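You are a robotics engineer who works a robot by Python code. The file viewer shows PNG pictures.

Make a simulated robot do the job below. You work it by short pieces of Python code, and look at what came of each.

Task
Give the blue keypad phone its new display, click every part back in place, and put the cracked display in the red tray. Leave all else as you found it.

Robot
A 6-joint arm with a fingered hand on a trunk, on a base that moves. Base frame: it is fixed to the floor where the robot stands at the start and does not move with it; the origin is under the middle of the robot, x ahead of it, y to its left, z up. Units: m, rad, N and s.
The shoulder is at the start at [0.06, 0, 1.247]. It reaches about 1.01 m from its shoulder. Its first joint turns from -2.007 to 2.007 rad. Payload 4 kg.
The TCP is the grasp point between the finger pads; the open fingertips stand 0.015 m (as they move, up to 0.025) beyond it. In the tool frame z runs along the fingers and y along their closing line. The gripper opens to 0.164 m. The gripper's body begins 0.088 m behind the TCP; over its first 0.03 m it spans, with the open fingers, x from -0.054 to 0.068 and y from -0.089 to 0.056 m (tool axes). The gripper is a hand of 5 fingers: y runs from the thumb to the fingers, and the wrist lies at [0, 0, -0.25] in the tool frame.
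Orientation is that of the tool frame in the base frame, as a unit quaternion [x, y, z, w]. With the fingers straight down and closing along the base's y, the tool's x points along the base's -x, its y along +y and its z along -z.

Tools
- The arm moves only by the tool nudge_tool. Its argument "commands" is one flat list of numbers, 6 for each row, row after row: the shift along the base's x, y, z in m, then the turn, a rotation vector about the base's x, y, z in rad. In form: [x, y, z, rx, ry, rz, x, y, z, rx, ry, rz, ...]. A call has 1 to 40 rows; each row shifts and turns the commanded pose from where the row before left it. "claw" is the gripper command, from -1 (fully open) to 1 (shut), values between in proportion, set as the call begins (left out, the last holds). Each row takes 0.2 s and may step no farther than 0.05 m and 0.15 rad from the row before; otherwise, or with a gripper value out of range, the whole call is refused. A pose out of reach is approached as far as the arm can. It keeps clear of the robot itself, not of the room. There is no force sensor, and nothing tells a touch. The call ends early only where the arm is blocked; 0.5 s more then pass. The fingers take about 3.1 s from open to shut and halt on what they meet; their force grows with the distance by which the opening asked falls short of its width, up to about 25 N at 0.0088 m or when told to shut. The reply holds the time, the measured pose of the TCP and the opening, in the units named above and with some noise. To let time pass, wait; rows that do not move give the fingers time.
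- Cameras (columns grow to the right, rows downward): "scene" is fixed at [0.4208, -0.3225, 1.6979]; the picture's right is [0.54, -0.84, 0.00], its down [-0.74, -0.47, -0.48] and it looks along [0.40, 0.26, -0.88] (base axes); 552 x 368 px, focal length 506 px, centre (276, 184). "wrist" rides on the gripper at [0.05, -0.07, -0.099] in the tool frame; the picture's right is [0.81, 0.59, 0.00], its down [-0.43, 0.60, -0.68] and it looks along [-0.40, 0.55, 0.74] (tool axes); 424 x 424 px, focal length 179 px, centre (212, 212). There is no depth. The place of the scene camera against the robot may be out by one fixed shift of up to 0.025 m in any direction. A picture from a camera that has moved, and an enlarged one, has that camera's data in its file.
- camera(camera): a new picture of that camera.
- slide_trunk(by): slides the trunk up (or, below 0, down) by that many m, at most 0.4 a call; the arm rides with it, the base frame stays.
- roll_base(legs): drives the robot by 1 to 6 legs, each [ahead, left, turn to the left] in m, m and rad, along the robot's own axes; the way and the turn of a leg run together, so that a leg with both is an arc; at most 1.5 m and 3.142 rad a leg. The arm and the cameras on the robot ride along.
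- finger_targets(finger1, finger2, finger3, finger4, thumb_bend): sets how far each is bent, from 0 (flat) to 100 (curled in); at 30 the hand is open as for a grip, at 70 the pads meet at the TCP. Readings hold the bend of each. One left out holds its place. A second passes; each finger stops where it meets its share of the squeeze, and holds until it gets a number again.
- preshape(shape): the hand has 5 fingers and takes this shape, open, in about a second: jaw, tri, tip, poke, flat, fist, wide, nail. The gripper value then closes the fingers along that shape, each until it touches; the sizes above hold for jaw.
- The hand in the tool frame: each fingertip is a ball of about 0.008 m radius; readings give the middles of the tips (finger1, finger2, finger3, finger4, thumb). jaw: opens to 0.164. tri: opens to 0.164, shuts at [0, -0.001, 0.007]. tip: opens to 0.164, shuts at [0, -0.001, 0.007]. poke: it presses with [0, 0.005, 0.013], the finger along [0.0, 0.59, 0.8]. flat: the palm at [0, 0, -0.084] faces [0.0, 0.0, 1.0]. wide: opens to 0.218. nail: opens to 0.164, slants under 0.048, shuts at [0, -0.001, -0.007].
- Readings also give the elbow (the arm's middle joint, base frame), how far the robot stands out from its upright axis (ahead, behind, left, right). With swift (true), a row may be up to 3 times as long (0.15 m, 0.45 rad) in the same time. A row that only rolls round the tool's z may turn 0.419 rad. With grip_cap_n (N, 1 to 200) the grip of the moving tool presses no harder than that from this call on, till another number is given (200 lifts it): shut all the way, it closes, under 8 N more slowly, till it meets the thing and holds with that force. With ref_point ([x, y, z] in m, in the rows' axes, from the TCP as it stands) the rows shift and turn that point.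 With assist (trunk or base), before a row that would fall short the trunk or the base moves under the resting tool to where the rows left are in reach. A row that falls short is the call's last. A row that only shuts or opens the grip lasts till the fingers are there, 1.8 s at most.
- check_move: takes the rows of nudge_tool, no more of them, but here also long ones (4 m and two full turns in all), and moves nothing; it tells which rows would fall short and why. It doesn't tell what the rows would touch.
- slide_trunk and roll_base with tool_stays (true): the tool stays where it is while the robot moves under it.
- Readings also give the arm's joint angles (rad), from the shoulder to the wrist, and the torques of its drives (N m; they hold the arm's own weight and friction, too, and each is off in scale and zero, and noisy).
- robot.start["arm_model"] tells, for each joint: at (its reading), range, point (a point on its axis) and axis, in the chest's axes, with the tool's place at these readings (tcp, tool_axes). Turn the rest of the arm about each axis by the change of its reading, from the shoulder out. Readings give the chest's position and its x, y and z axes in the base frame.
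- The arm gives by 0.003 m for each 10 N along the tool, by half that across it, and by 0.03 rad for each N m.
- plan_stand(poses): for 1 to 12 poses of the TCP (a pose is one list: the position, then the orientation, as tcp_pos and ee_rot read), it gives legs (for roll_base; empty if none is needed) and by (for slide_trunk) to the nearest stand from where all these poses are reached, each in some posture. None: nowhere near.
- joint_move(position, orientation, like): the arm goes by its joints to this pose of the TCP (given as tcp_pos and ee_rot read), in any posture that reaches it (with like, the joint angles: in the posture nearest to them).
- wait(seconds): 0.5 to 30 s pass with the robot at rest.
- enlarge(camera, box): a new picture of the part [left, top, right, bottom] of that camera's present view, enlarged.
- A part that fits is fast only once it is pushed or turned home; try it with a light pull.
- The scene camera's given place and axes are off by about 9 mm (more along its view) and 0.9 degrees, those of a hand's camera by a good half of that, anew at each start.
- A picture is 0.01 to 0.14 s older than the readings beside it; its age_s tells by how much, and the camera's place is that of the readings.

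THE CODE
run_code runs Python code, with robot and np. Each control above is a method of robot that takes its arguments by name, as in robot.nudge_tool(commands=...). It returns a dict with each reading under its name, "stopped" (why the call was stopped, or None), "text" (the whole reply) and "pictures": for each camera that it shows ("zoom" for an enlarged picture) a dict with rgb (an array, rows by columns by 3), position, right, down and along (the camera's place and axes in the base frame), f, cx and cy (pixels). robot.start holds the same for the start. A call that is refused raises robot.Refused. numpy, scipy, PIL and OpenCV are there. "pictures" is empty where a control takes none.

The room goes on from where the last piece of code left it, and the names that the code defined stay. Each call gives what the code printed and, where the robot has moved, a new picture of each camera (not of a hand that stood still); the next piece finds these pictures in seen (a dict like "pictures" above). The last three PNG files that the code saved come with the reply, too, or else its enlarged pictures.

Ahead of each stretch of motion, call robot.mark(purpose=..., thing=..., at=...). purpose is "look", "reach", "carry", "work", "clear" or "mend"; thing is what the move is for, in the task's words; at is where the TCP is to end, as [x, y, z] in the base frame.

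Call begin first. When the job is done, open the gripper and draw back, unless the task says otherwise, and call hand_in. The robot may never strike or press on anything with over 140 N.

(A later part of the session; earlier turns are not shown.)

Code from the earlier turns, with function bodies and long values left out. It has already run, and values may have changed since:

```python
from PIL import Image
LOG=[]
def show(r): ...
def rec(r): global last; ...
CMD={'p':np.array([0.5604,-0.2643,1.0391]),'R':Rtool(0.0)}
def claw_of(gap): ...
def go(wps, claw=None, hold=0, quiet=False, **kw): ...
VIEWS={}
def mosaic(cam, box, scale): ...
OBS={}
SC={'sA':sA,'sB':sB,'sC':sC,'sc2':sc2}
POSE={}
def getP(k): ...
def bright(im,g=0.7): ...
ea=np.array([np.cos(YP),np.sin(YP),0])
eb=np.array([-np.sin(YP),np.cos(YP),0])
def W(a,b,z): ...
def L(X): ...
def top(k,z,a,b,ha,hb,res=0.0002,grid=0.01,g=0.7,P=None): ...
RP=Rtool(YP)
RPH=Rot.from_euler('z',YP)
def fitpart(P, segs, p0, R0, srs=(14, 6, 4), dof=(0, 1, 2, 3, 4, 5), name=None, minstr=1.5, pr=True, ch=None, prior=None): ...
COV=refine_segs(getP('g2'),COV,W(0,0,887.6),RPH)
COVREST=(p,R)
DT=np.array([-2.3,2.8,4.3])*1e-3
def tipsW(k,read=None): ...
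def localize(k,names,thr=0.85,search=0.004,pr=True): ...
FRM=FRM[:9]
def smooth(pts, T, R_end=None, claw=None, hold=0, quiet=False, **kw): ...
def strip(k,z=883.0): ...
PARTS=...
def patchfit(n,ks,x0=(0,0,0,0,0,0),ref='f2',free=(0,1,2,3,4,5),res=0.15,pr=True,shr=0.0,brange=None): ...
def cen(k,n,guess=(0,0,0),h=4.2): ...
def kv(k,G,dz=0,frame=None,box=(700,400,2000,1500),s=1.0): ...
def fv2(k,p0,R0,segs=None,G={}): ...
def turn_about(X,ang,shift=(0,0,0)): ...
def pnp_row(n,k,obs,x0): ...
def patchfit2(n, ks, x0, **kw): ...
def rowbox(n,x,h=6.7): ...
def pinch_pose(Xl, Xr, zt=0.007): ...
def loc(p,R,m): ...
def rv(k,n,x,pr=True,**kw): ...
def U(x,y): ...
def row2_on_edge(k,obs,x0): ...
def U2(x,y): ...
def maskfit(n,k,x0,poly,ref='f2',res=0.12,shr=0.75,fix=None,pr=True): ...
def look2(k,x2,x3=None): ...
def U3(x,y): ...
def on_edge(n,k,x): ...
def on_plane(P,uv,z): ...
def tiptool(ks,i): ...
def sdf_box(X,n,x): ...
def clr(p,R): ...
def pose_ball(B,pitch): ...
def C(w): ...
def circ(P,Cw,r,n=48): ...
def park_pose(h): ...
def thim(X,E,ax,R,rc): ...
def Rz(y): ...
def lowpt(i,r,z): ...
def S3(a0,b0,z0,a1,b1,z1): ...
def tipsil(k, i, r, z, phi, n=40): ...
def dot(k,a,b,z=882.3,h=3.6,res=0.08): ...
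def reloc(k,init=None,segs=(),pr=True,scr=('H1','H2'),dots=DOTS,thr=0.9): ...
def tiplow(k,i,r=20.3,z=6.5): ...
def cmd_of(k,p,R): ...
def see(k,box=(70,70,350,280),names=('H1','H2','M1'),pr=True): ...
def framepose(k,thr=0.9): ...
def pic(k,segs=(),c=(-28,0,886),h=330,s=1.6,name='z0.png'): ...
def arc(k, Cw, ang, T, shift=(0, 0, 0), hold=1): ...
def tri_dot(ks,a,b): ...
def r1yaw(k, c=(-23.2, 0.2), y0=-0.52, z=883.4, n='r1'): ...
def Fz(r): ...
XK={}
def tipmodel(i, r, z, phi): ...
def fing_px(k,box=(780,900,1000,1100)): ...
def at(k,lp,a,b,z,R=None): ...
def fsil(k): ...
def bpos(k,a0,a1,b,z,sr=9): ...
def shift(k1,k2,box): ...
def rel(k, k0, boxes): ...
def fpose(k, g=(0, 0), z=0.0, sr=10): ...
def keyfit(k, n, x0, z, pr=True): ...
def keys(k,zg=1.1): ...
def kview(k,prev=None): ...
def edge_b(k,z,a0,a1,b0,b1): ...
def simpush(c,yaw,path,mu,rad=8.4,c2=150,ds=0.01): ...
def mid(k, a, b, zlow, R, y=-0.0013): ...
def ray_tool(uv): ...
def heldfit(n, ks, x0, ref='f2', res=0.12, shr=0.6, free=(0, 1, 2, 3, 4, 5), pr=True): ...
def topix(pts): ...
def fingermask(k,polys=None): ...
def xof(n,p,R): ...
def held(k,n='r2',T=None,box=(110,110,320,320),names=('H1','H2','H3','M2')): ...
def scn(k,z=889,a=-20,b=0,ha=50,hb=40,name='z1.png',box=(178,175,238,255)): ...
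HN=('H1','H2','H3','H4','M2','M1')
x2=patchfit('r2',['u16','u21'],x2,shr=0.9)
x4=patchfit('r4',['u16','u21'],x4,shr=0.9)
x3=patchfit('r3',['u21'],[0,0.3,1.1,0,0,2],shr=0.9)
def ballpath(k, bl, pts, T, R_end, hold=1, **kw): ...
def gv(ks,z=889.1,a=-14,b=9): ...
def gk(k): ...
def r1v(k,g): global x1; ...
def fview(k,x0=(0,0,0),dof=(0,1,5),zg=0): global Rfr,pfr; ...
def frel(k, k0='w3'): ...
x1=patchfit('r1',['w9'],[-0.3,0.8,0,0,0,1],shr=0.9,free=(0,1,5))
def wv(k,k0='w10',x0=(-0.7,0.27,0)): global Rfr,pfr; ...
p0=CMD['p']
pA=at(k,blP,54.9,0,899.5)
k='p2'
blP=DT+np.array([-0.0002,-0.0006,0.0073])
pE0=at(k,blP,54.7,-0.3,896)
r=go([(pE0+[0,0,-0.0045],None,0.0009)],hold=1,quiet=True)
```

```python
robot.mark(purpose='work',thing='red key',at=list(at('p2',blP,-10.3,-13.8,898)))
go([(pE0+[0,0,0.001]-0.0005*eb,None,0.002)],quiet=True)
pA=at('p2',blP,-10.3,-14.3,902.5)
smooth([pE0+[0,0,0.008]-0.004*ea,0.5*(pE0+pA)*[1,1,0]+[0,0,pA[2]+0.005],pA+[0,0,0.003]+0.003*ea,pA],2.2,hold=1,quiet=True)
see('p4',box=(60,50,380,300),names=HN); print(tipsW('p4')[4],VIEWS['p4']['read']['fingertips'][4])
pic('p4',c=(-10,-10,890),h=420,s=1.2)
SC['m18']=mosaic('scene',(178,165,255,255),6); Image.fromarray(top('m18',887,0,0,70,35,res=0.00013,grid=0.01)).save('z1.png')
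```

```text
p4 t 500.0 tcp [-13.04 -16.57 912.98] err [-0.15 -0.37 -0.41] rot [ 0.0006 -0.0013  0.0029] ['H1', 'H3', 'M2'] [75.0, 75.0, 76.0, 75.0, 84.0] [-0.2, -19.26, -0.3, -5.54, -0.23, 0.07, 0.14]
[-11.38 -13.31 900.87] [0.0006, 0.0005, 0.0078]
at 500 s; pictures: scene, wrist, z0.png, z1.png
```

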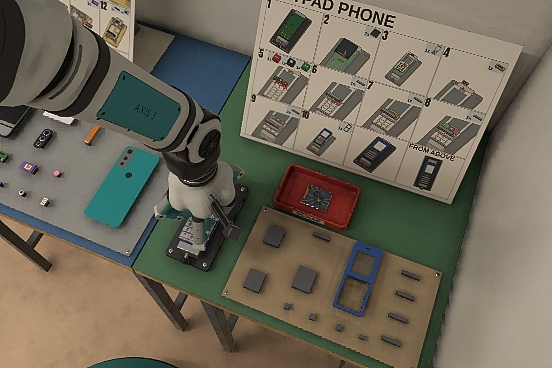

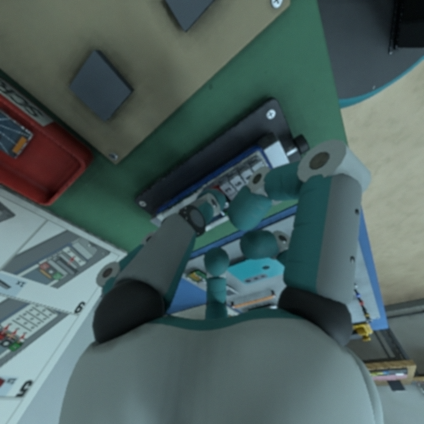

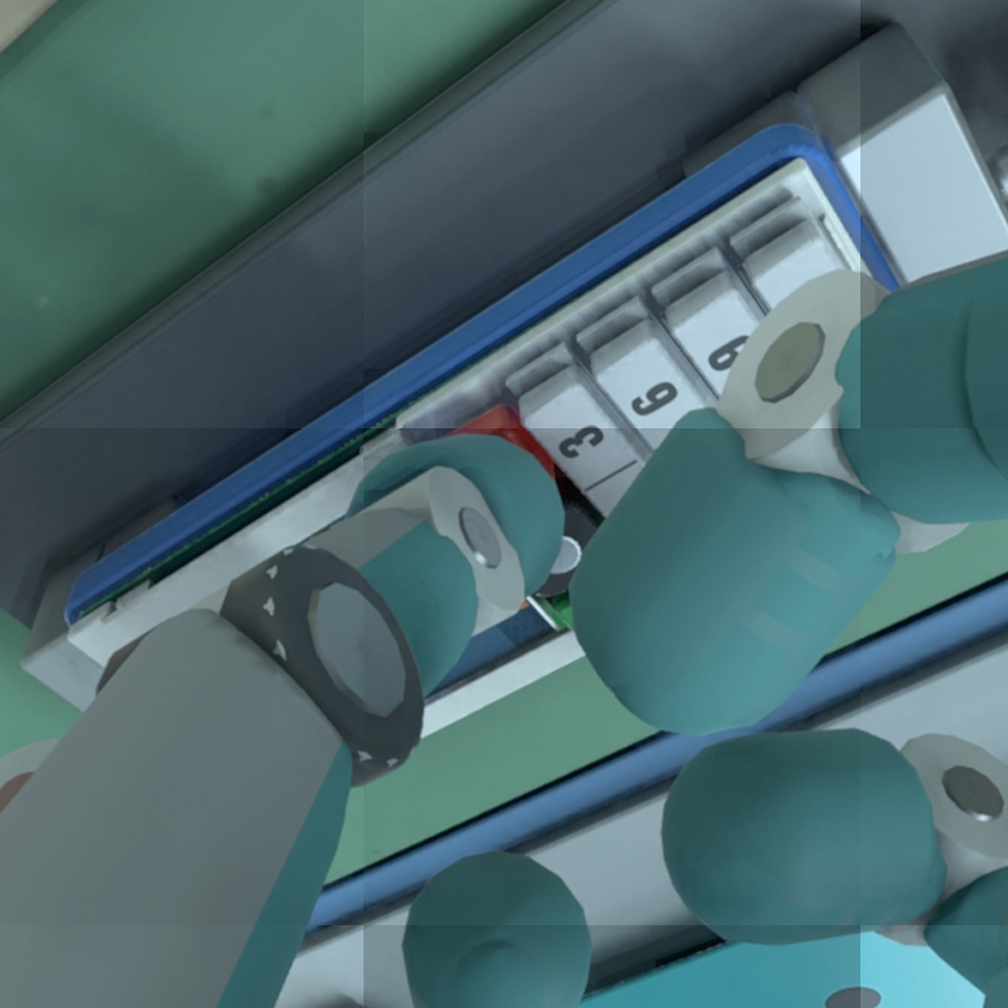

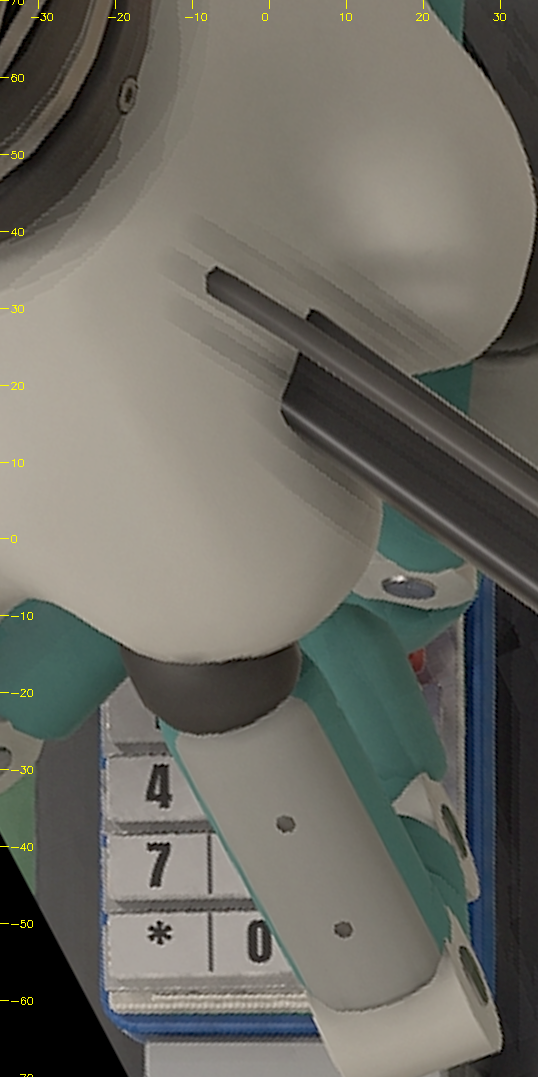

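```python
blP=DT+np.array([0.0001,0.0,0.0075])
def press(k,a,b,zc,depth=5.0):
    pc=at(k,blP,a,b,zc)
    r=go([(pc+[0,0,0.0008],None,0.001),(pc-0.0006*eb+[0,0,-depth*1e-3],None,0.0011)],hold=1,quiet=True)
    print('press',r['joint torques'],r['fingertips'][4],r['bend'][4]); return pc
def hop(k,pc,a,b,z=902.0,T=1.4):
    pn=at(k,blP,a,b,z)
    go([(pc+[0,0,0.0008]-0.0003*eb,None,0.002)],quiet=True)
    smooth([pc+[0,0,0.004]+0.1*(pn-pc)*[1,1,0],pn+[0,0,0.0015]-0.15*(pn-pc)*[1,1,0],pn],T,hold=1,quiet=True)
def pv(k,c=(-10,-10,890)):
    see(k,box=(60,50,380,300),names=HN); print(tipsW(k)[4],VIEWS[k]['read']['fingertips'][4]); pic(k,c=c,h=330,s=1.5)
pc=press('p4',-10.3,-14.0,899.3)
robot.mark(purpose='work',thing='black key',at=list(at('p4',blP,-10.3,0,898)))
hop('p4',pc,-10.3,-0.2); pv('p5')
XK['red'][:]=[-0.2,0.3,0,0,0,-2]
print(rel('p5','p1',[(-10.2,-17,889.6,5,4.5),(-22.9,-14,890,5,5)]))
```

```text
press [-0.62, -17.17, -0.57, -4.91, 0.02, -0.04, 0.21] [-0.0005, 0.0012, 0.0056] 84.0
p5 t 504.6 tcp [-12.64  -2.76 913.86] err [-0.13 -0.12 -0.02] rot [ 0.0008 -0.001   0.0035] ['H1', 'H3', 'M2'] [75.0, 75.0, 76.0, 75.0, 82.0] [0.53, -19.68, -0.72, -5.25, -0.05, 0.02, 0.1]
[ -9.99   0.01 901.85] [-0.0004, 0.0, 0.0077]
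[(-0.35, -1.0, 0.88), (-0.1, -0.1, 1.0)]
at 505 s; pictures: scene, wrist, z0.png
```

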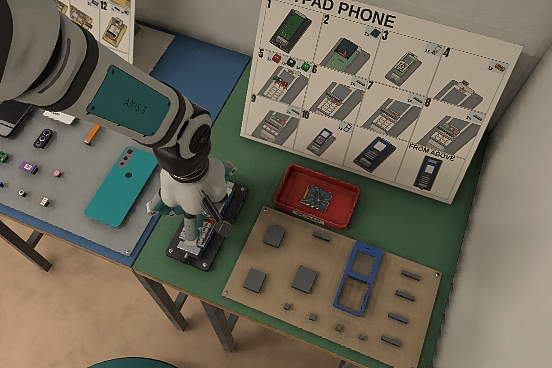

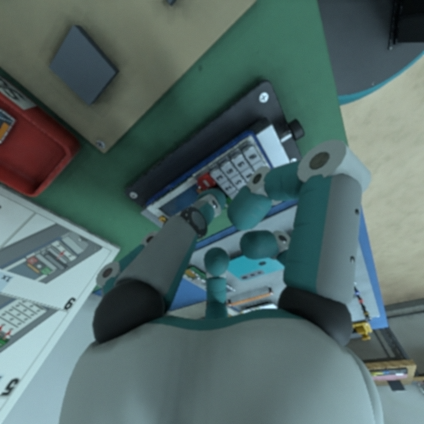

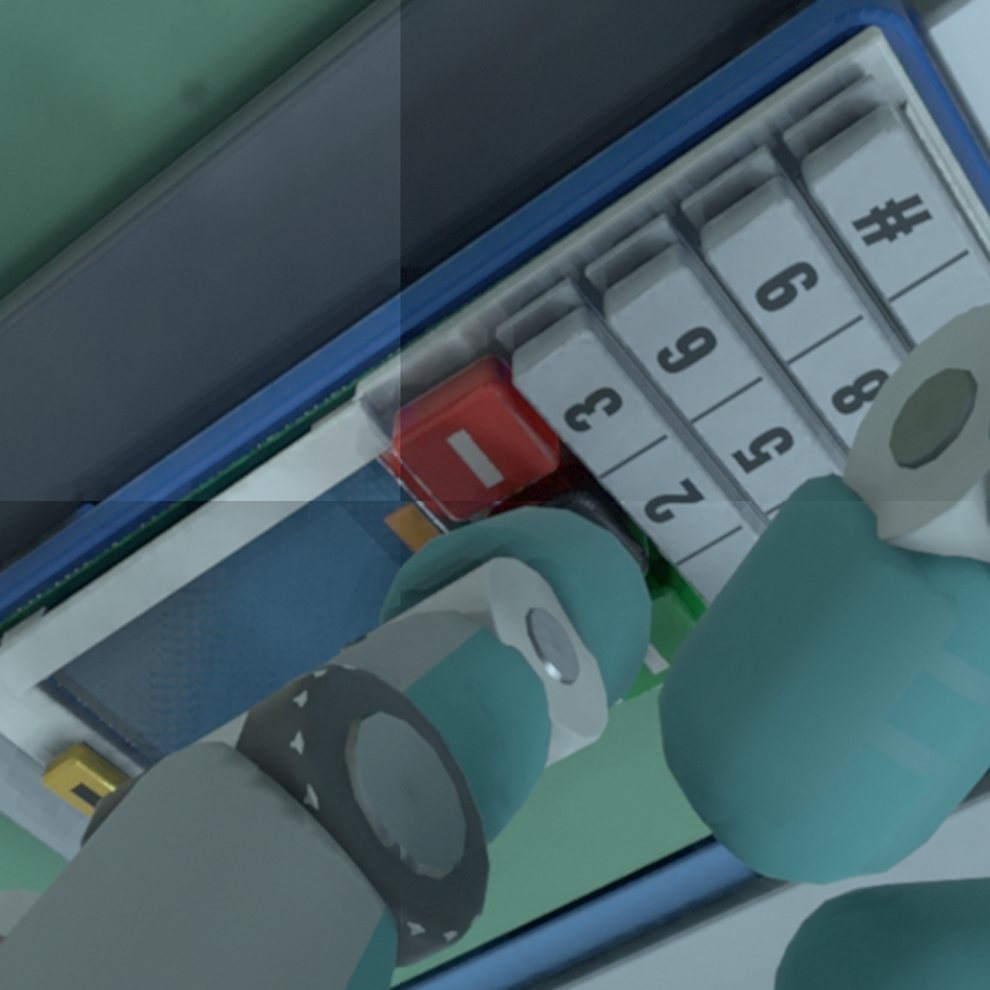

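```python
pc=press('p5',-10.3,0.0,899.3,6.0)
robot.mark(purpose='work',thing='green key',at=list(at('p5',blP,-10.3,14,898)))
hop('p5',pc,-10.3,13.8); pv('p6')
pc=press('p6',-10.3,14.0,899.3,6.0)
robot.mark(purpose='work',thing='key row 1 2 3',at=list(at('p6',blP,-22.9,0,898)))
hop('p6',pc,-22.9,0); pv('p7')
Image.fromarray(top('p6',889.1,0,0,70,35,res=0.00012,grid=0.01)).save('z1.png')
```

```text
press [-1.16, -15.49, -0.49, -3.9, 0.18, -0.21, 0.18] [-0.0005, 0.0017, 0.0055] 84.0
p6 t 510.1 tcp [-12.93  10.98 913.57] err [-0.09 -0.03 -0.17] rot [ 0.0017 -0.0006  0.0035] ['H1', 'H2', 'H3', 'M2'] [75.0, 75.0, 76.0, 75.0, 83.0] [0.1, -19.22, -0.62, -4.92, -0.12, -0.09, 0.19]
[-10.77  13.36 903.66] [0.0001, -0.0004, 0.0056]
press [-1.02, -15.95, -0.44, -4.14, 0.1, -0.29, 0.18] [0.0003, -0.0002, 0.0059] 83.0
p7 t 515.6 tcp [-24.48  -2.81 913.48] err [-0.4   0.19  0.4 ] rot [ 0.0008 -0.0014  0.0035] ['H1', 'H3', 'M2'] [75.0, 75.0, 76.0, 75.0, 84.0] [-0.29, -18.73, -1.06, -4.97, -0.24, 0.06, 0.17]
[-22.22  -0.54 902.07] [0.0, -0.0005, 0.0071]
at 516 s; pictures: scene, wrist, z0.png, z1.png
```

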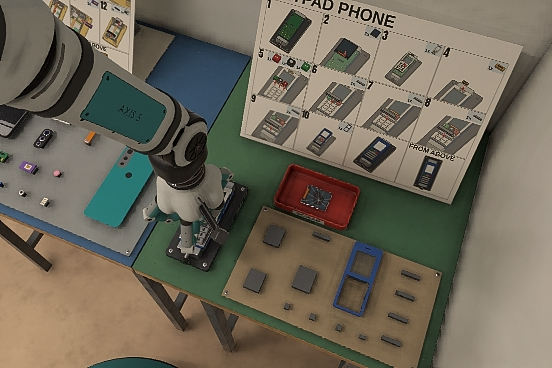

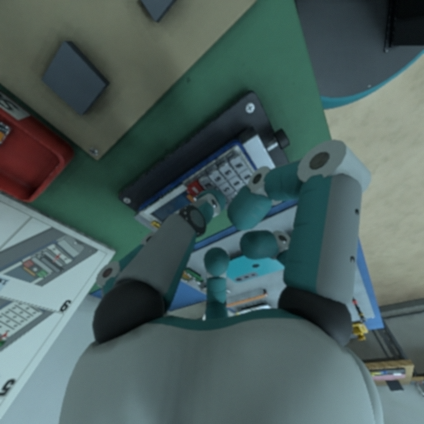

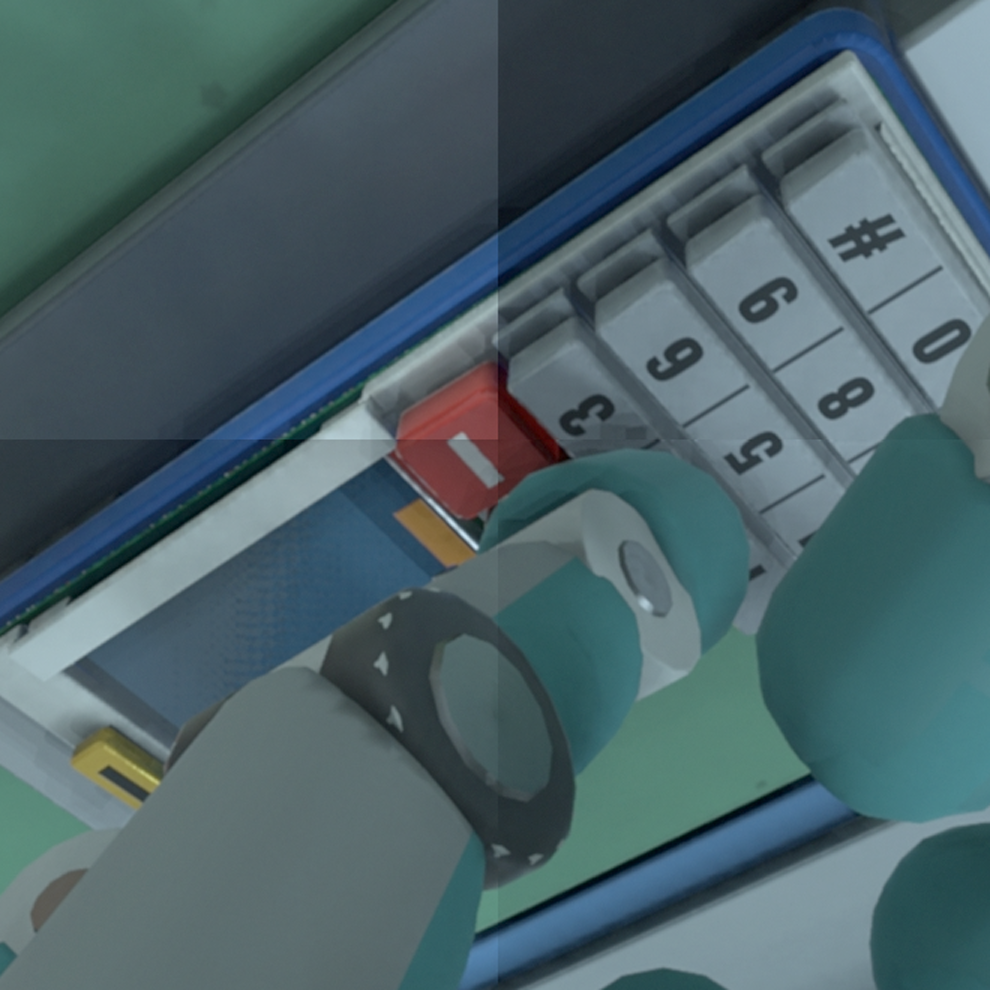

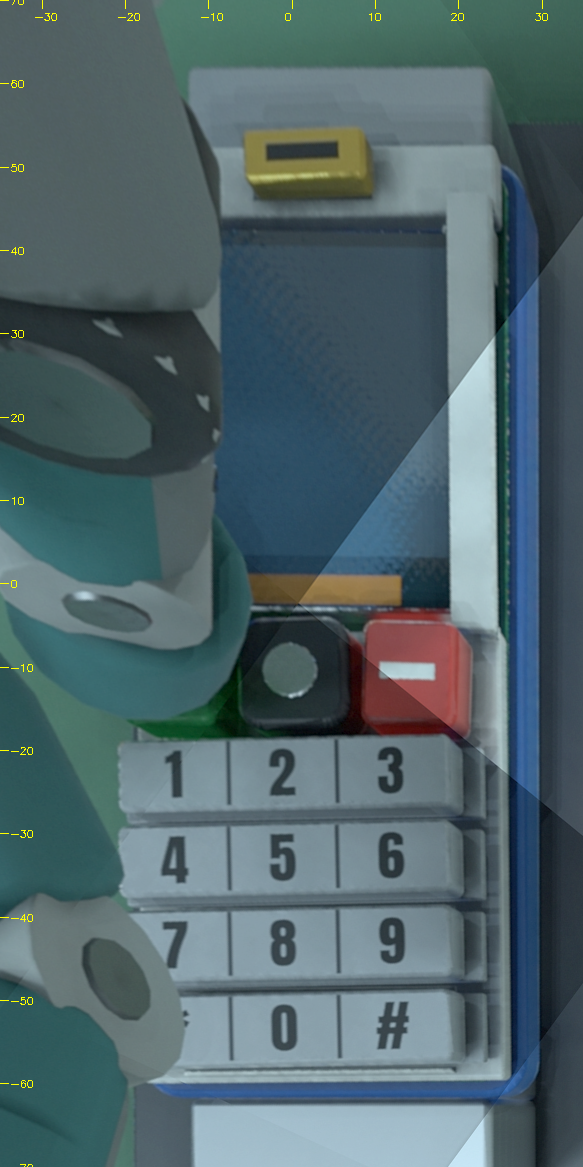

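```python
pc=press('p7',-23.0,0.2,899.2,6.5)
robot.mark(purpose='work',thing='key row 4 5 6',at=list(at('p7',blP,-32.9,0,898)))
hop('p7',pc,-32.9,0,T=1.2); pv('p8',c=(-25,-5,890))
print(rel('p8','p6',[(-22.9,-15,889.6,4.8,5.5),(-42.9,-14,890,5,5),(-10.2,-15,889.1,5,4.5)]))
```

```text
press [-1.19, -16.17, -0.4, -3.54, 0.03, -0.08, 0.2] [-0.0005, 0.0011, 0.0056] 84.0
p8 t 520.5 tcp [-35.91  -3.16 913.39] err [-0.16 -0.34 -0.64] rot [ 0.0009 -0.0015  0.003 ] ['H1', 'H3', 'M2'] [75.0, 75.0, 76.0, 75.0, 84.0] [0.37, -18.39, -0.57, -5.39, -0.14, -0.07, 0.1]
[-33.85  -0.99 902.48] [0.0002, -0.0006, 0.0066]
[(-0.5, -1.0, 0.92), (-0.1, -0.1, 1.0), (-0.2, 0.25, 0.98)]
at 521 s; pictures: scene, wrist, z0.png
```

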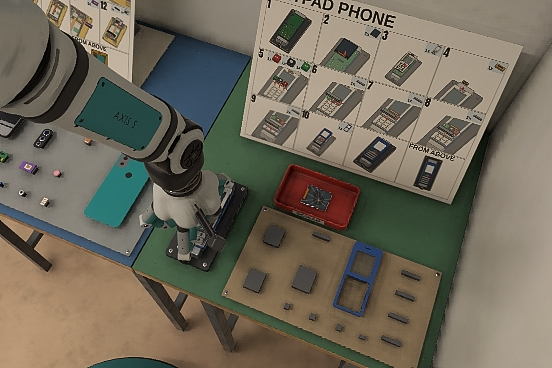

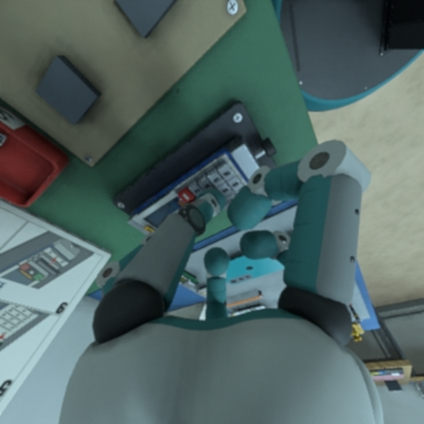

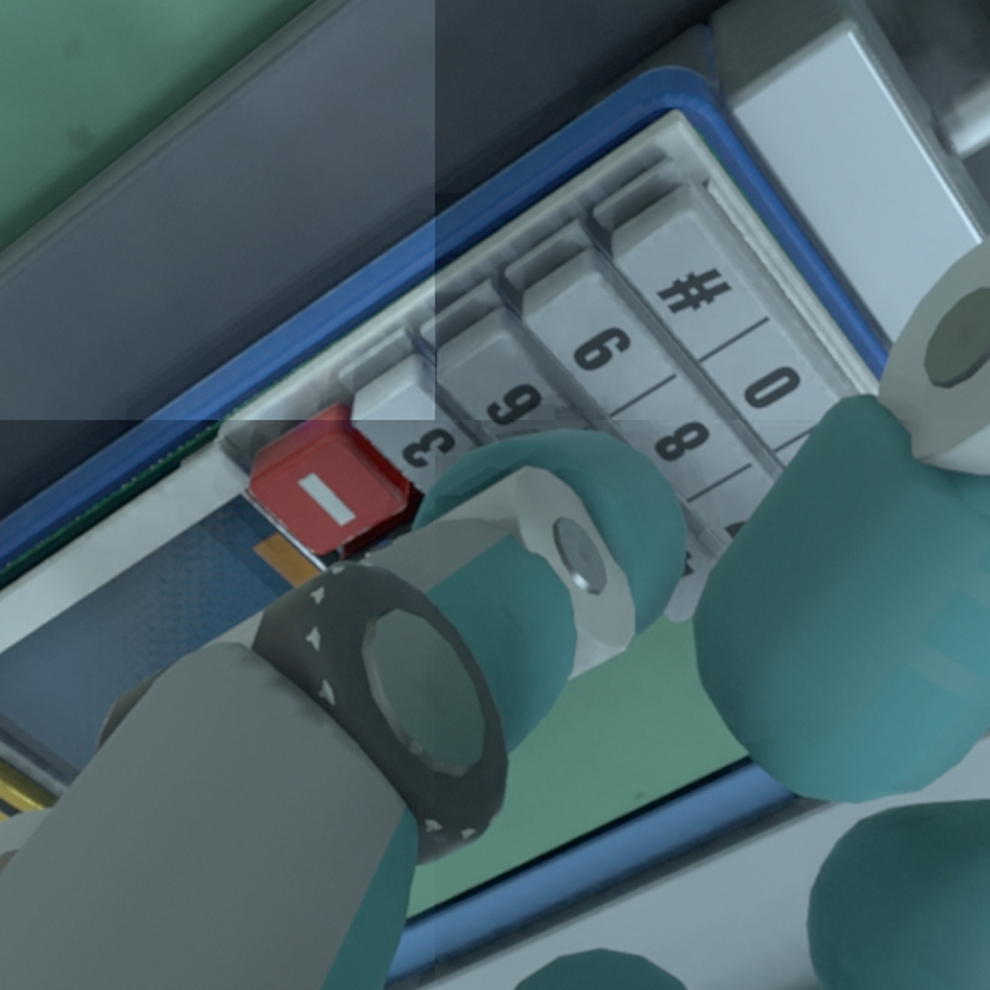

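```python
pc=press('p8',-33.0,0.3,899.2,6.5)
robot.mark(purpose='work',thing='key row 7 8 9',at=list(at('p8',blP,-42.9,0,898)))
hop('p8',pc,-42.9,0.2,T=1.2); pv('p9',c=(-35,-5,890))
pc=press('p9',-43.0,0.3,899.2,6.5)
robot.mark(purpose='work',thing='key row * 0 #',at=list(at('p9',blP,-52.9,0,898)))
hop('p9',pc,-52.9,0.2,T=1.2); pv('p10',c=(-40,-5,890))
print(rel('p10','p6',[(-22.9,-15,889.6,4.8,5.5),(-32.9,-15,889.6,4.8,5.5),(-42.9,-15,889.6,4.8,5.5),(-52.9,-17,890,4.8,4.5)]))
```

```text
press [-0.75, -16.02, -0.84, -4.31, 0.07, -0.08, 0.16] [0.0001, 0.0007, 0.0069] 83.0
p9 t 525.3 tcp [-44.95  -2.9  914.24] err [-0.14 -0.06 -0.2 ] rot [ 0.0009 -0.0016  0.0024] ['H1', 'H3', 'M2'] [75.0, 75.0, 76.0, 75.0, 83.0] [-0.03, -17.99, -0.63, -5.24, -0.2, 0.03, 0.18]
[-42.19   0.47 902.52] [-0.0005, 0.0006, 0.0074]
press [-1.44, -13.69, -0.74, -3.08, 0.17, 0.12, 0.21] [0.0, 0.0007, 0.0063] 83.0
p10 t 530.3 tcp [-55.43  -2.37 913.81] err [-0.07  0.51 -0.42] rot [ 0.001  -0.0017  0.0022] ['H1', 'H3', 'M2'] [75.0, 75.0, 76.0, 75.0, 82.0] [0.05, -18.44, -0.4, -4.69, -0.11, -0.04, 0.16]
[-53.56   1.   902.5 ] [0.0004, 0.0006, 0.007]
[(-0.55, -1.05, 0.99), (-0.4, -1.0, 0.99), (-0.25, -0.9, 0.97), (0.1, -0.55, 0.88)]
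at 530 s; pictures: scene, wrist, z0.png
```

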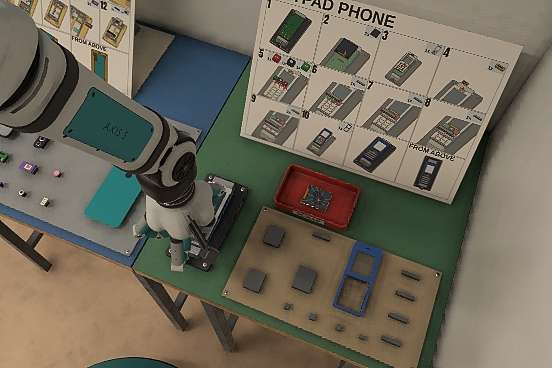

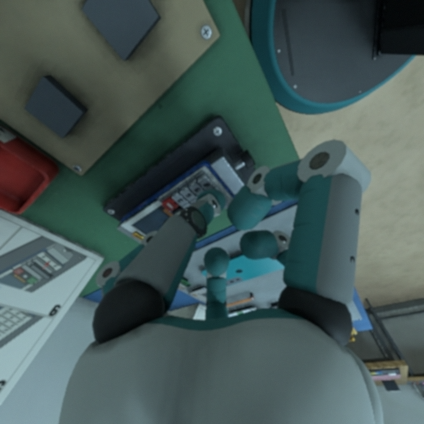

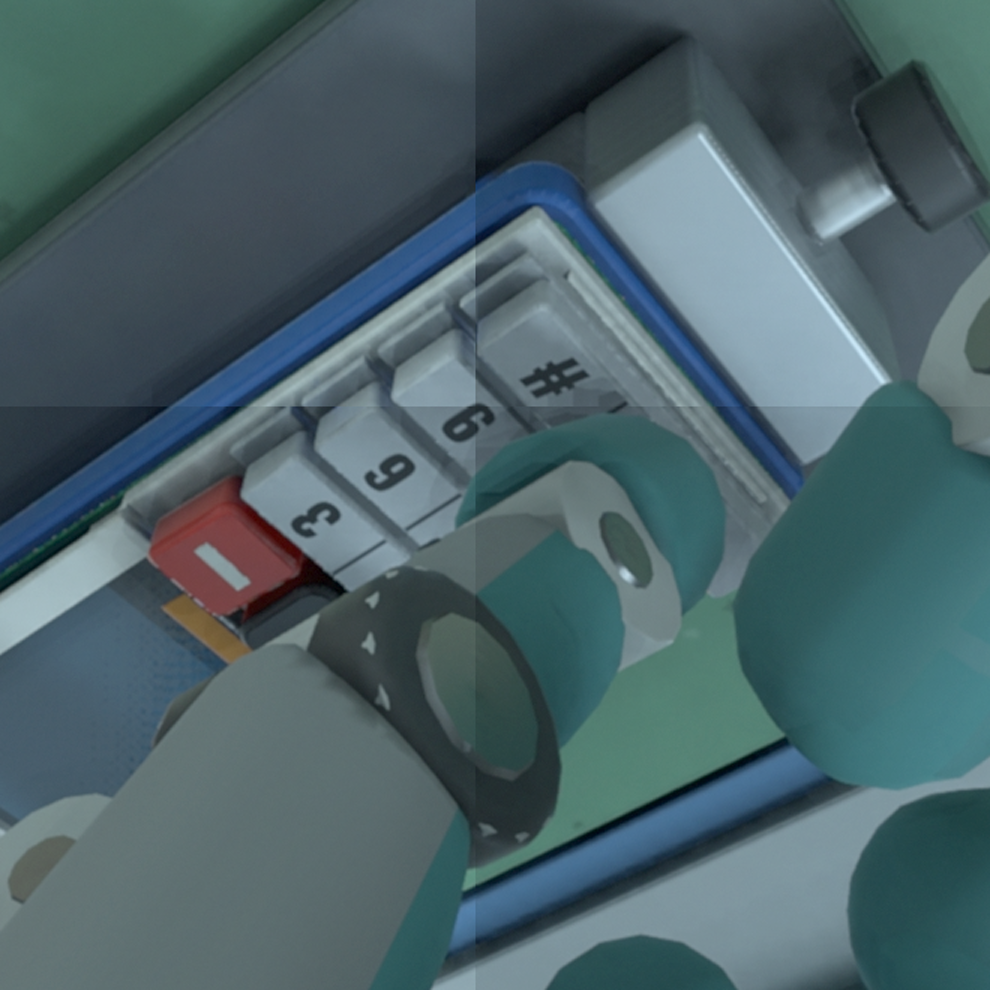

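```python
for r in LOG:
    if 160<r['clock']<175: print(r['clock'],L(np.array(r['tcp_pos'])),r['joint torques'][1],r['finger_gap'])
pc=press('p10',-53.0,0.3,899.2,6.5)
robot.mark(purpose='clear',thing='key row * 0 #',at=list(pc+[0,0,0.03]))
go([(pc+[0,0,0.0008]-0.0003*eb,None,0.002)],quiet=True)
smooth([pc+[0,0,0.010],pc+0.012*ea-0.012*eb+[0,0,0.028]],1.2,quiet=True)
r=rec(robot.preshape(shape='tri'))
see('p11',box=(60,50,380,320),names=HN)
Image.fromarray(top('p11',889.1,0,0,70,35,res=0.00012,grid=0.01)).save('z0.png')
```

```text
161.0 [ 20.41   0.61 900.9 ] -21.41 0.089
162.2 [ 21.82   3.2  889.9 ] -21.61 0.089
162.9 [ 22.94   3.19 886.8 ] -21.3 0.089
164.6 [ 22.82   3.11 886.9 ] -21.08 0.0491
165.4 [ 20.73  -0.97 893.3 ] -20.8 0.0491
167.7 [ 22.35  -0.47 889.6 ] -21.51 0.0221
169.3 [ 20.91  -1.62 887.  ] -19.43 0.0222
171.2 [ 21.18  -1.77 886.8 ] -15.4 0.0226
172.5 [ 21.77  -1.88 889.7 ] -21.47 0.0224
173.6 [ 20.81  -3.23 902.9 ] -21.4 0.05
press [-1.59, -14.74, -0.7, -3.44, 0.11, -0.15, 0.2] [0.0004, 0.001, 0.0057] 85.0
p11 t 536.1 tcp [-43.44 -14.51 940.18] err [-0.26  0.15 -1.  ] rot [-0.0002 -0.      0.0005] ['H1', 'H2'] [10.0, 31.0, 31.0, 12.0, 32.0] [0.02, -18.37, -0.5, -5.4, -0.11, 0.01, 0.14]
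at 536 s; pictures: scene, wrist, z0.png
```

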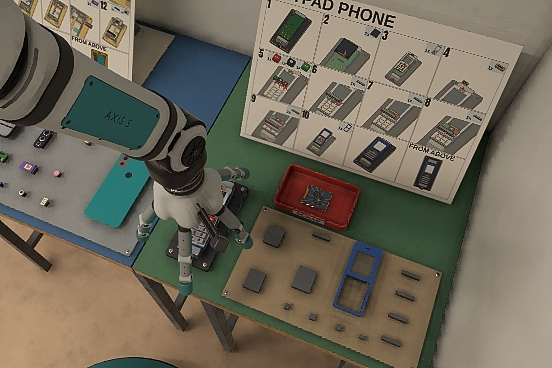

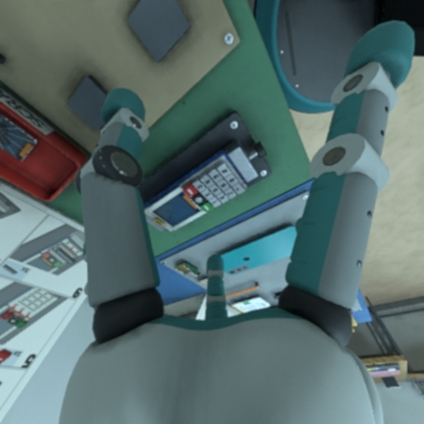

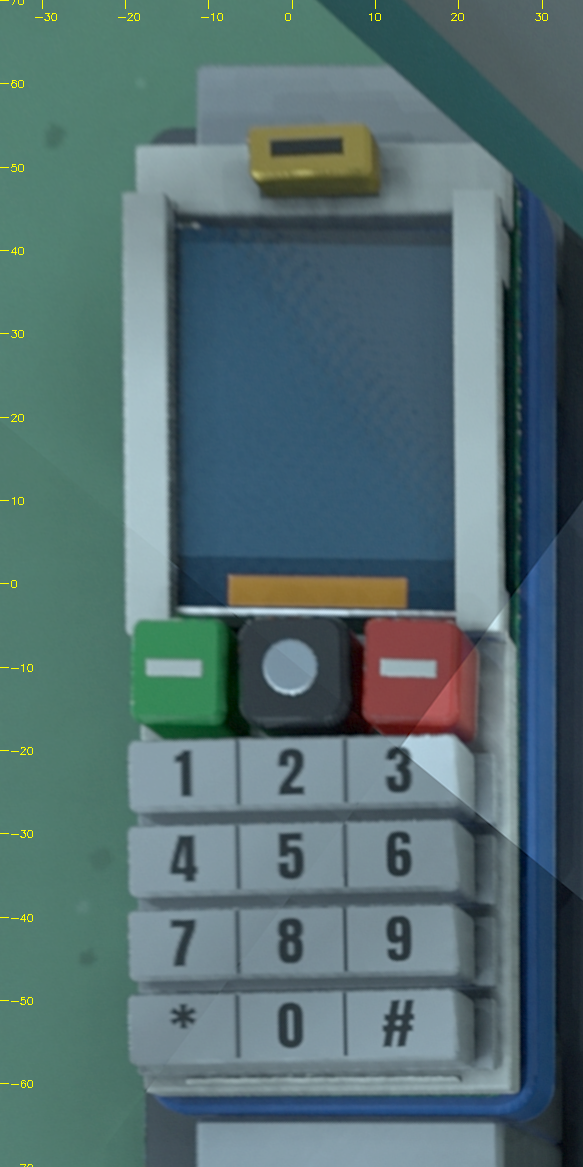

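```python
for n in ('ear','red','black','green','r1','r2','r3','r4'):
    patchfit(n,['p11'],[0,0,0,0,0,0],shr=0.9 if n!='ear' else 0,free=(0,1,5) if n!='black' else (0,1))
p_,R_=fitpart(getP('p11'),FRM,W(0,0,885),RPH,dof=(0,1,5),pr=False); print('frame',L(p_),np.round((RPH.inv()*R_).as_rotvec()[2],4),np.round(strip('p11'),3))
for k in ['g1','g2','g3','c1','c2','c3','c4']:
    r=VIEWS[k]['read']; print(k,r['clock'],L(POSE[k][0]) if k in POSE else None,L(VIEWS[k]['cmd'][0]),np.array(r['fingertips'])[[1,2,4]].tolist(),r['joint torques'][1])
print(L(COVREST[0]) if isinstance(COVREST,tuple) else COVREST); print(COV)
for t in ('TC','TC1'): print(t,np.round(globals()[t][0]*1e3,2),np.round((RP*globals()[t][1]*RPH.inv()).as_rotvec(),4))
```

```text
ear ['p11'] [0.29 0.08 0.   0.   0.   4.16] rms 0.14
red ['p11'] [ 0.14  0.1   0.    0.    0.   -3.72] rms 0.24
black ['p11'] [0.19 0.1  0.   0.   0.   0.  ] rms 0.22
green ['p11'] [ 0.12  0.09  0.    0.    0.   -2.05] rms 0.16
r1 ['p11'] [0.13 0.09 0.   0.   0.   1.97] rms 0.27
r2 ['p11'] [0.1  0.08 0.   0.   0.   2.4 ] rms 0.16
r3 ['p11'] [0.08 0.1  0.   0.   0.   2.22] rms 0.14
r4 ['p11'] [0.04 0.1  0.   0.   0.   2.02] rms 0.16
frame [  0.31   0.03 885.  ] 0.0108 [ 0.347 22.285  4.571 -0.016]
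g1 11.6 [ -0.66   3.23 893.17] [  0.03   2.68 892.43] [[0.0165, 0.026, -0.007], [-0.0166, 0.0249, -0.0063], [-0.0003, -0.0351, -0.0049]] -19.3
g2 17.8 [ -0.39   3.19 893.22] [  0.03   2.68 893.63] [[0.0177, 0.0247, 0.007], [-0.0162, 0.0253, 0.0054], [0.0001, -0.0361, 0.0074]] -20.41
g3 20.1 [ -0.26   3.27 907.86] [  0.03   2.68 907.63] [[0.0166, 0.0234, 0.0057], [-0.0163, 0.0238, 0.0061], [0.0001, -0.0361, 0.0074]] -19.41
c1 23.4 [  -1.14 -279.11  885.39] [  -3.43 -280.3   886.44] [[0.0166, 0.0234, 0.0057], [-0.0175, 0.0234, 0.0064], [0.0004, -0.0375, 0.0063]] -25.41
c2 24.1 [  -4.86 -279.81  881.42] [  -6.25 -280.68  881.39] [[0.0166, 0.0234, 0.0057], [-0.0175, 0.0234, 0.0064], [0.0004, -0.0375, 0.0063]] -24.81
c3 25.4 [  -4.41 -279.39  872.88] [  -5.54 -280.42  873.04] [[0.0166, 0.0234, 0.0057], [-0.0171, 0.0246, 0.0059], [0.0004, -0.0375, 0.0063]] -24.29
c4 27.1 [  -4.41 -279.51  872.6 ] [  -5.54 -280.42  873.04] [[0.0278, 0.037, 0.0068], [-0.027, 0.0372, 0.0058], [0.0, -0.0457, 0.0072]] -25.18
[  -4.02 -283.68  867.46]
[(array([-54.        ,  25.15124497,   0.        ]), array([-32.        ,  25.15124497,   0.        ])), (array([30.        , 25.07959079,  0.        ]), array([54.        , 25.07959079,  0.        ])), (array([-54.        , -25.07049409,   0.        ]), array([-15.        , -25.07049409,   0.        ])), (array([-61.42076449, -18.        ,   0.        ]), array([-61.42076449,  18.        ,   0.        ])), (array([61.17870187,  0.        ,  0.        ]), array([61.17870187, 18.        ,  0.        ])), (array([-56.       ,  20.6256158,   0.       ]), array([-5.       , 20.6256158,  0.       ])), (array([-56.        , -20.54407504,   0.        ]), array([ -5.        , -20.54407504,   0.        ])), (array([-58.09624709, -18.        ,   0.        ]), array([-58.09624709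,  18.        ,   0.        ])), (array([ -3.52357819, -18.        ,   0.        ]), array([-3.52357819, 18.        ,  0.        ])), (array([ 6.        , 17.62309494,  0.        ]), array([44.        , 17.62309494,  0.        ])), (array([ 20.        , -17.55914967,   0.        ]), array([ 44.        , -17.55914967,   0.        ])), (array([ 46.01423059, -15.        ,   0.        ]), array([46.01423059, 15.        ,  0.        ]))]
TC [-0.55 -4.1   5.41] [ 0.0152 -0.0033 -0.0061]
TC1 [-0.56 -4.11  5.38] [ 0.0147 -0.0032 -0.0058]
at 536 s; pictures: none, as the robot has not moved
```

```python
PARTS['strip']=(2.5,0,883.0,3.2,12.6)
PARTS['stripR']=(2.5,-8,883.0,3.2,4.6)
def relocal(k,names):
    localize(k,names,thr=0.75,search=0.002,pr=False); print(k,list(OBS[k]),L(POSE[k][0]))
for k in ['p6','p11']:
    o=[patchfit(n,[k],[0,0,0,0,0,0],shr=0.9,free=(0,1,5) if n!='black' else (0,1),pr=False) for n in ('red','black')]
    e=patchfit('ear',[k],[0,0,0,0,0,0],shr=0,free=(0,1,5),pr=False)
    s=patchfit('stripR',[k],[0,0,0,0,0,0],shr=0,free=(0,1),pr=False)
    P=getP(k); c=L(P['position']); print(k,'keys',np.round(np.mean(o,0)[:2],2),'ear',np.round(e[:2],2),'stripR',np.round(s[:2],2),'parallax',np.round(((np.array([2.5,-8])-c[:2])/(c[2]-883)),2))
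for k in ['f1','f2','f3']:
    o=[patchfit(n,[k],[0,0,0,0,0,0],shr=0.9,free=(0,1,5) if n!='black' else (0,1),pr=False) for n in ('red','black')]
    s=patchfit('stripR',[k],[0,0,0,0,0,0],shr=0,free=(0,1),pr=False); print(k,np.round(np.mean(o,0)[:2],2),np.round(s[:2],2),np.round(strip(k),3))
for k in ['n%d'%i for i in range(1,58)]+['d1','f20','s28','u21','u33']:
    try: print(k,VIEWS[k]['read']['clock'],L(POSE[k][0]),np.round(strip(k),2))
    except Exception as e: pass
Image.fromarray(np.hstack([top(k,883,22,0,32,26,res=0.00007,grid=0.005) for k in ['f2','p11']])).save('z0.png')
```

```text
p6 keys [-0.13  0.15] ear [-0.3   0.39] stripR [-0.22  0.49] parallax [0.5  0.43]
p11 keys [0.16 0.1 ] ear [0.29 0.08] stripR [0.12 0.33] parallax [0.61 0.52]
f1 [-0.01  0.03] [ 0.04 -0.05] [-0.029 22.312  4.362 -0.005]
f2 [0. 0.] [0. 0.] [-0.062 22.186  4.315 -0.003]
f3 [0.01 0.03] [0.02 0.01] [-0.039 22.145  4.313 -0.002]
n1 75.5 [ -74.89 -122.53  878.59] [-0.44 22.25  4.91  0.01]
n2 76.6 [ -73.83 -123.31  864.89] [nan nan nan nan]
n3 77.9 [ -73.83 -123.31  864.89] [nan nan nan nan]
n4 79.1 [ -73.83 -123.31  880.89] [-0.21 22.72  4.47  0.08]
n5 83.6 [ 22.16   3.09 892.08] [ 0.02 22.56  5.24 -0.04]
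n6 84.2 [ 22.2    3.34 888.44] [ 0.1  22.64  4.85  0.  ]
n7 85.3 [ 22.97   2.95 886.22] [ 0.11 22.36  4.8  -0.  ]
n8 86.1 [ 22.86   3.04 885.49] [-0.28 22.3   4.53 -0.  ]
n9 87.1 [ 22.28   3.17 884.71] [ 0.34 22.16  4.07 -0.  ]
n10 89.5 [ 22.29  -1.49 891.13] [ 0.08 22.19  4.07 -0.  ]
n11 91.2 [ 22.84  -1.23 887.05] [ 0.04 22.13  4.13 -0.  ]
n12 95.5 [ 21.13   0.61 885.8 ] [ 0.04 22.18  4.15 -0.  ]
n13 96.6 [ 21.03   1.44 885.72] [-0.36 22.16  4.1  -0.  ]
n14 97.7 [ 21.5    1.66 886.99] [ 0.45 22.48  4.84 -0.  ]
n15 99.9 [ 21.73   0.69 885.51] [-0.34 22.16  4.56 -0.  ]
n16 102.9 [ 21.72   1.23 899.52] [-0.19 23.17  4.44 -0.04]
n17 105.3 [ 20.95   1.46 890.3 ] [ 0.58 21.3   4.93  0.01]
n18 106.8 [ 21.05   1.96 886.79] [-0.01 22.18  3.98  0.  ]
n19 108.5 [ 21.3    1.99 884.55] [ 0.04 22.14  4.07  0.  ]
n20 109.6 [ 21.17   2.53 885.35] [ 0.06 22.47  4.1  -0.  ]
n21 110.9 [ 21.21   2.55 885.4 ] [-0.09 22.2   4.02  0.  ]
n22 115.7 [ 22.3    0.81 886.52] [-0.11 22.17  4.1   0.  ]
n23 117.9 [ 21.58  -1.7  904.97] [-0.04 22.22  4.09  0.  ]
n24 119.2 [ 21.21   1.07 886.09] [-0.05 22.18  4.09  0.  ]
n25 120.6 [ 21.31   0.83 886.43] [ 0.42 22.33  4.17 -0.  ]
n26 121.5 [ 21.43   0.93 887.51] [ 0.78 22.38  4.46 -0.  ]
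n27 123.1 [ 21.43   1.09 887.55] [ 0.34 22.18  4.37 -0.  ]
n28 124.9 [ 21.22   2.26 886.21] [ 0.2  22.21  4.33  0.  ]
n29 126.4 [ 21.69   1.28 909.45] [-0.01 22.08  4.72  0.02]
n30 127.4 [ 21.73   1.58 909.67] [-0.08 22.26  5.15 -0.03]
n31 129.1 [ 20.58   3.28 890.99] [ 0.   21.62  4.39 -0.01]
n32 131.4 [ 13.85   9.6  892.35] [ 0.47 21.81  4.09  0.05]
n33 132.5 [ 14.22   8.06 887.08] [-0.08 22.93  4.21  0.04]
n34 133.6 [ 14.35   7.9  887.36] [ 0.69 21.76  3.85  0.04]
n35 134.5 [ 14.46   8.08 887.22] [ 0.43 22.32  3.78  0.03]
n36 135.4 [ 14.89   8.63 892.02] [ 0.01 20.96  4.47 -0.03]
n37 137.1 [ 18.33   0.9  890.36] [-0.03 22.44  4.81 -0.02]
n38 137.9 [ 17.11   2.07 888.59] [-0.04 22.81  4.51  0.  ]
n39 138.4 [ 17.69   1.46 888.7 ] [ 0.4  21.4   5.13  0.  ]
n40 139.3 [ 17.31   1.21 887.09] [ 0.64 22.78  4.34  0.  ]
n41 140.0 [ 18.28   1.77 886.27] [ 0.76 22.56  4.94 -0.  ]
n42 141.6 [ 18.39   2.05 886.43] [ 0.25 22.17  4.38 -0.01]
n43 145.0 [ 21.13  -0.74 890.42] [ 0.29 22.22  4.35 -0.01]
n44 146.6 [ 21.37  -0.73 885.29] [ 0.14 22.14  4.37 -0.01]
n45 148.1 [ 21.94  -0.93 882.2 ] [ 0.07 22.16  4.41 -0.01]
n46 149.8 [ 21.06  -0.58 889.76] [ 0.19 22.18  4.42 -0.01]
n47 152.5 [ 21.8    3.41 885.66] [ 0.21 22.18  4.44 -0.01]
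n48 154.7 [ 21.75   3.34 885.72] [ 0.36 22.18  4.36 -0.  ]
n49 155.8 [ 21.77   3.41 885.8 ] [ 0.35 22.19  4.37 -0.  ]
n50 159.5 [ 21.76   2.64 885.49] [-0.19 22.49  4.37  0.  ]
n51 161.0 [ 21.41   2.52 899.95] [-0.02 22.92  3.79 -0.02]
n52 162.2 [ 21.91   3.9  889.7 ] [ 0.08 22.18  5.43  0.  ]
n53 162.9 [ 21.77   3.23 886.89] [ 0.41 22.47  4.44  0.  ]
n54 164.6 [ 21.68   3.15 886.93] [-0.33 22.19  3.99 -0.  ]
n55 169.3 [ 21.7   -0.6  887.49] [-0.36 22.18  4.06 -0.  ]
n56 171.2 [ 22.    -0.74 887.23] [-0.36 22.16  4.17 -0.  ]
n57 173.6 [ 21.3   -2.65 904.35] [-0.31 22.18  4.12 -0.  ]
d1 55.4 [ 14.69 -53.12 921.62] [ 0.19 22.6   4.35 -0.01]
f20 188.9 [ 21.69   1.03 888.86] [-0.32 22.17  4.25 -0.  ]
s28 320.8 [-34.21  -0.57 906.07] [-0.14 22.15  4.26  0.  ]
u21 403.6 [-35.25 -16.59 914.24] [ 0.26 21.83  4.22  0.01]
u33 431.6 [-24.98   9.64 904.72] [ 0.36 22.14  4.37 -0.01]
at 536 s; pictures: z0.png
```

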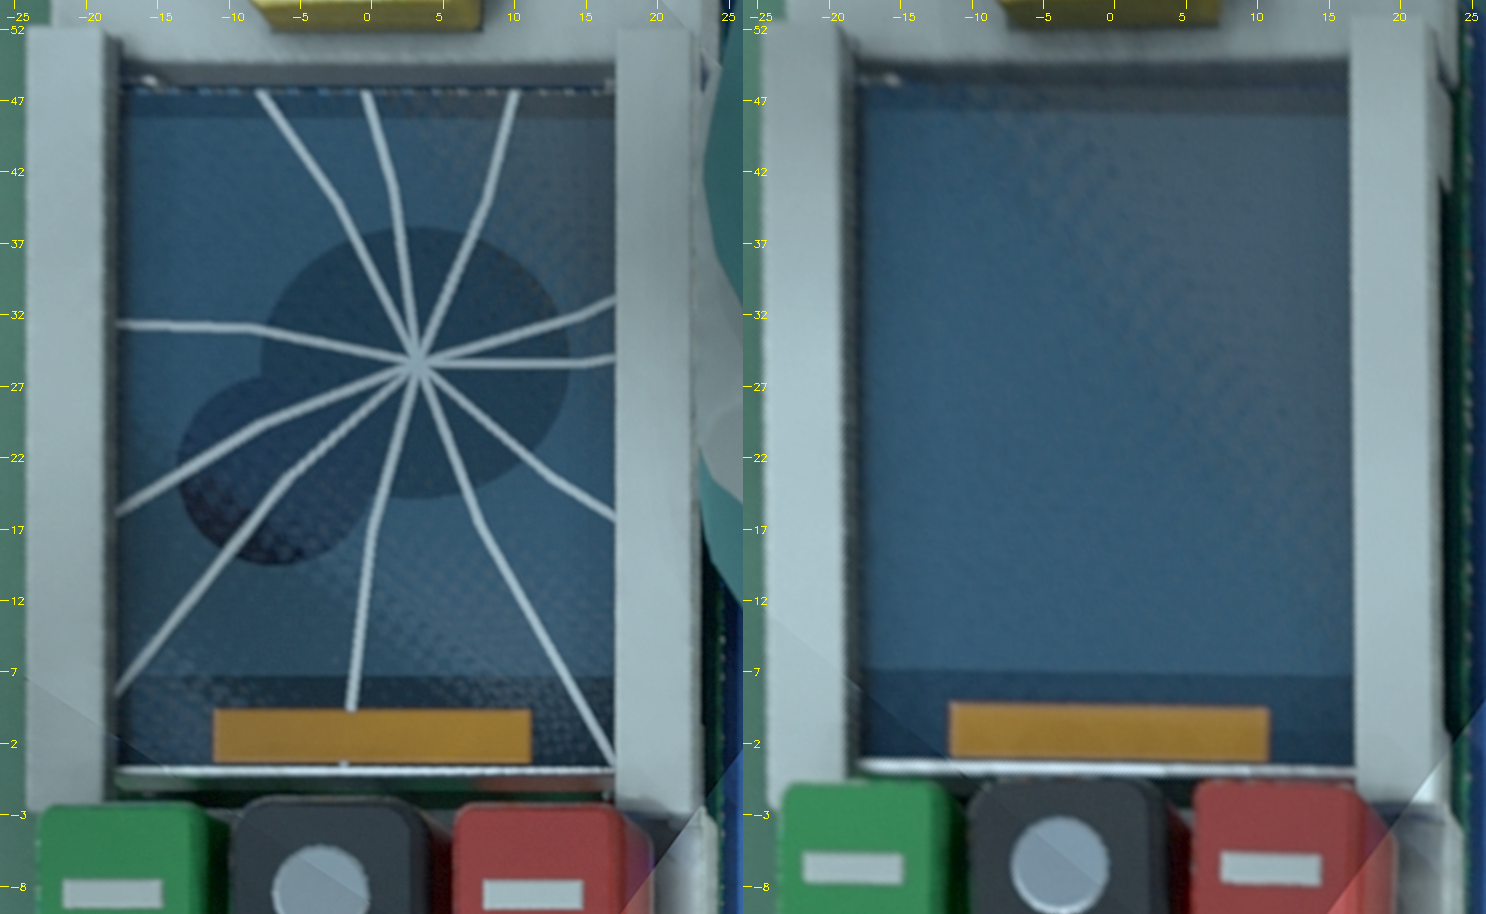

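```python
P=mosaic('scene',(245,0,530,205),6); SC['post3']=P
im=bright(P['rgb'],0.8); Image.fromarray(im).save('z0.png')
Image.fromarray(im[100:620,250:1000]).resize((1500,1040),Image.BICUBIC).save('z1.png')
```

```text
at 536 s; pictures: z0.png, z1.png
```

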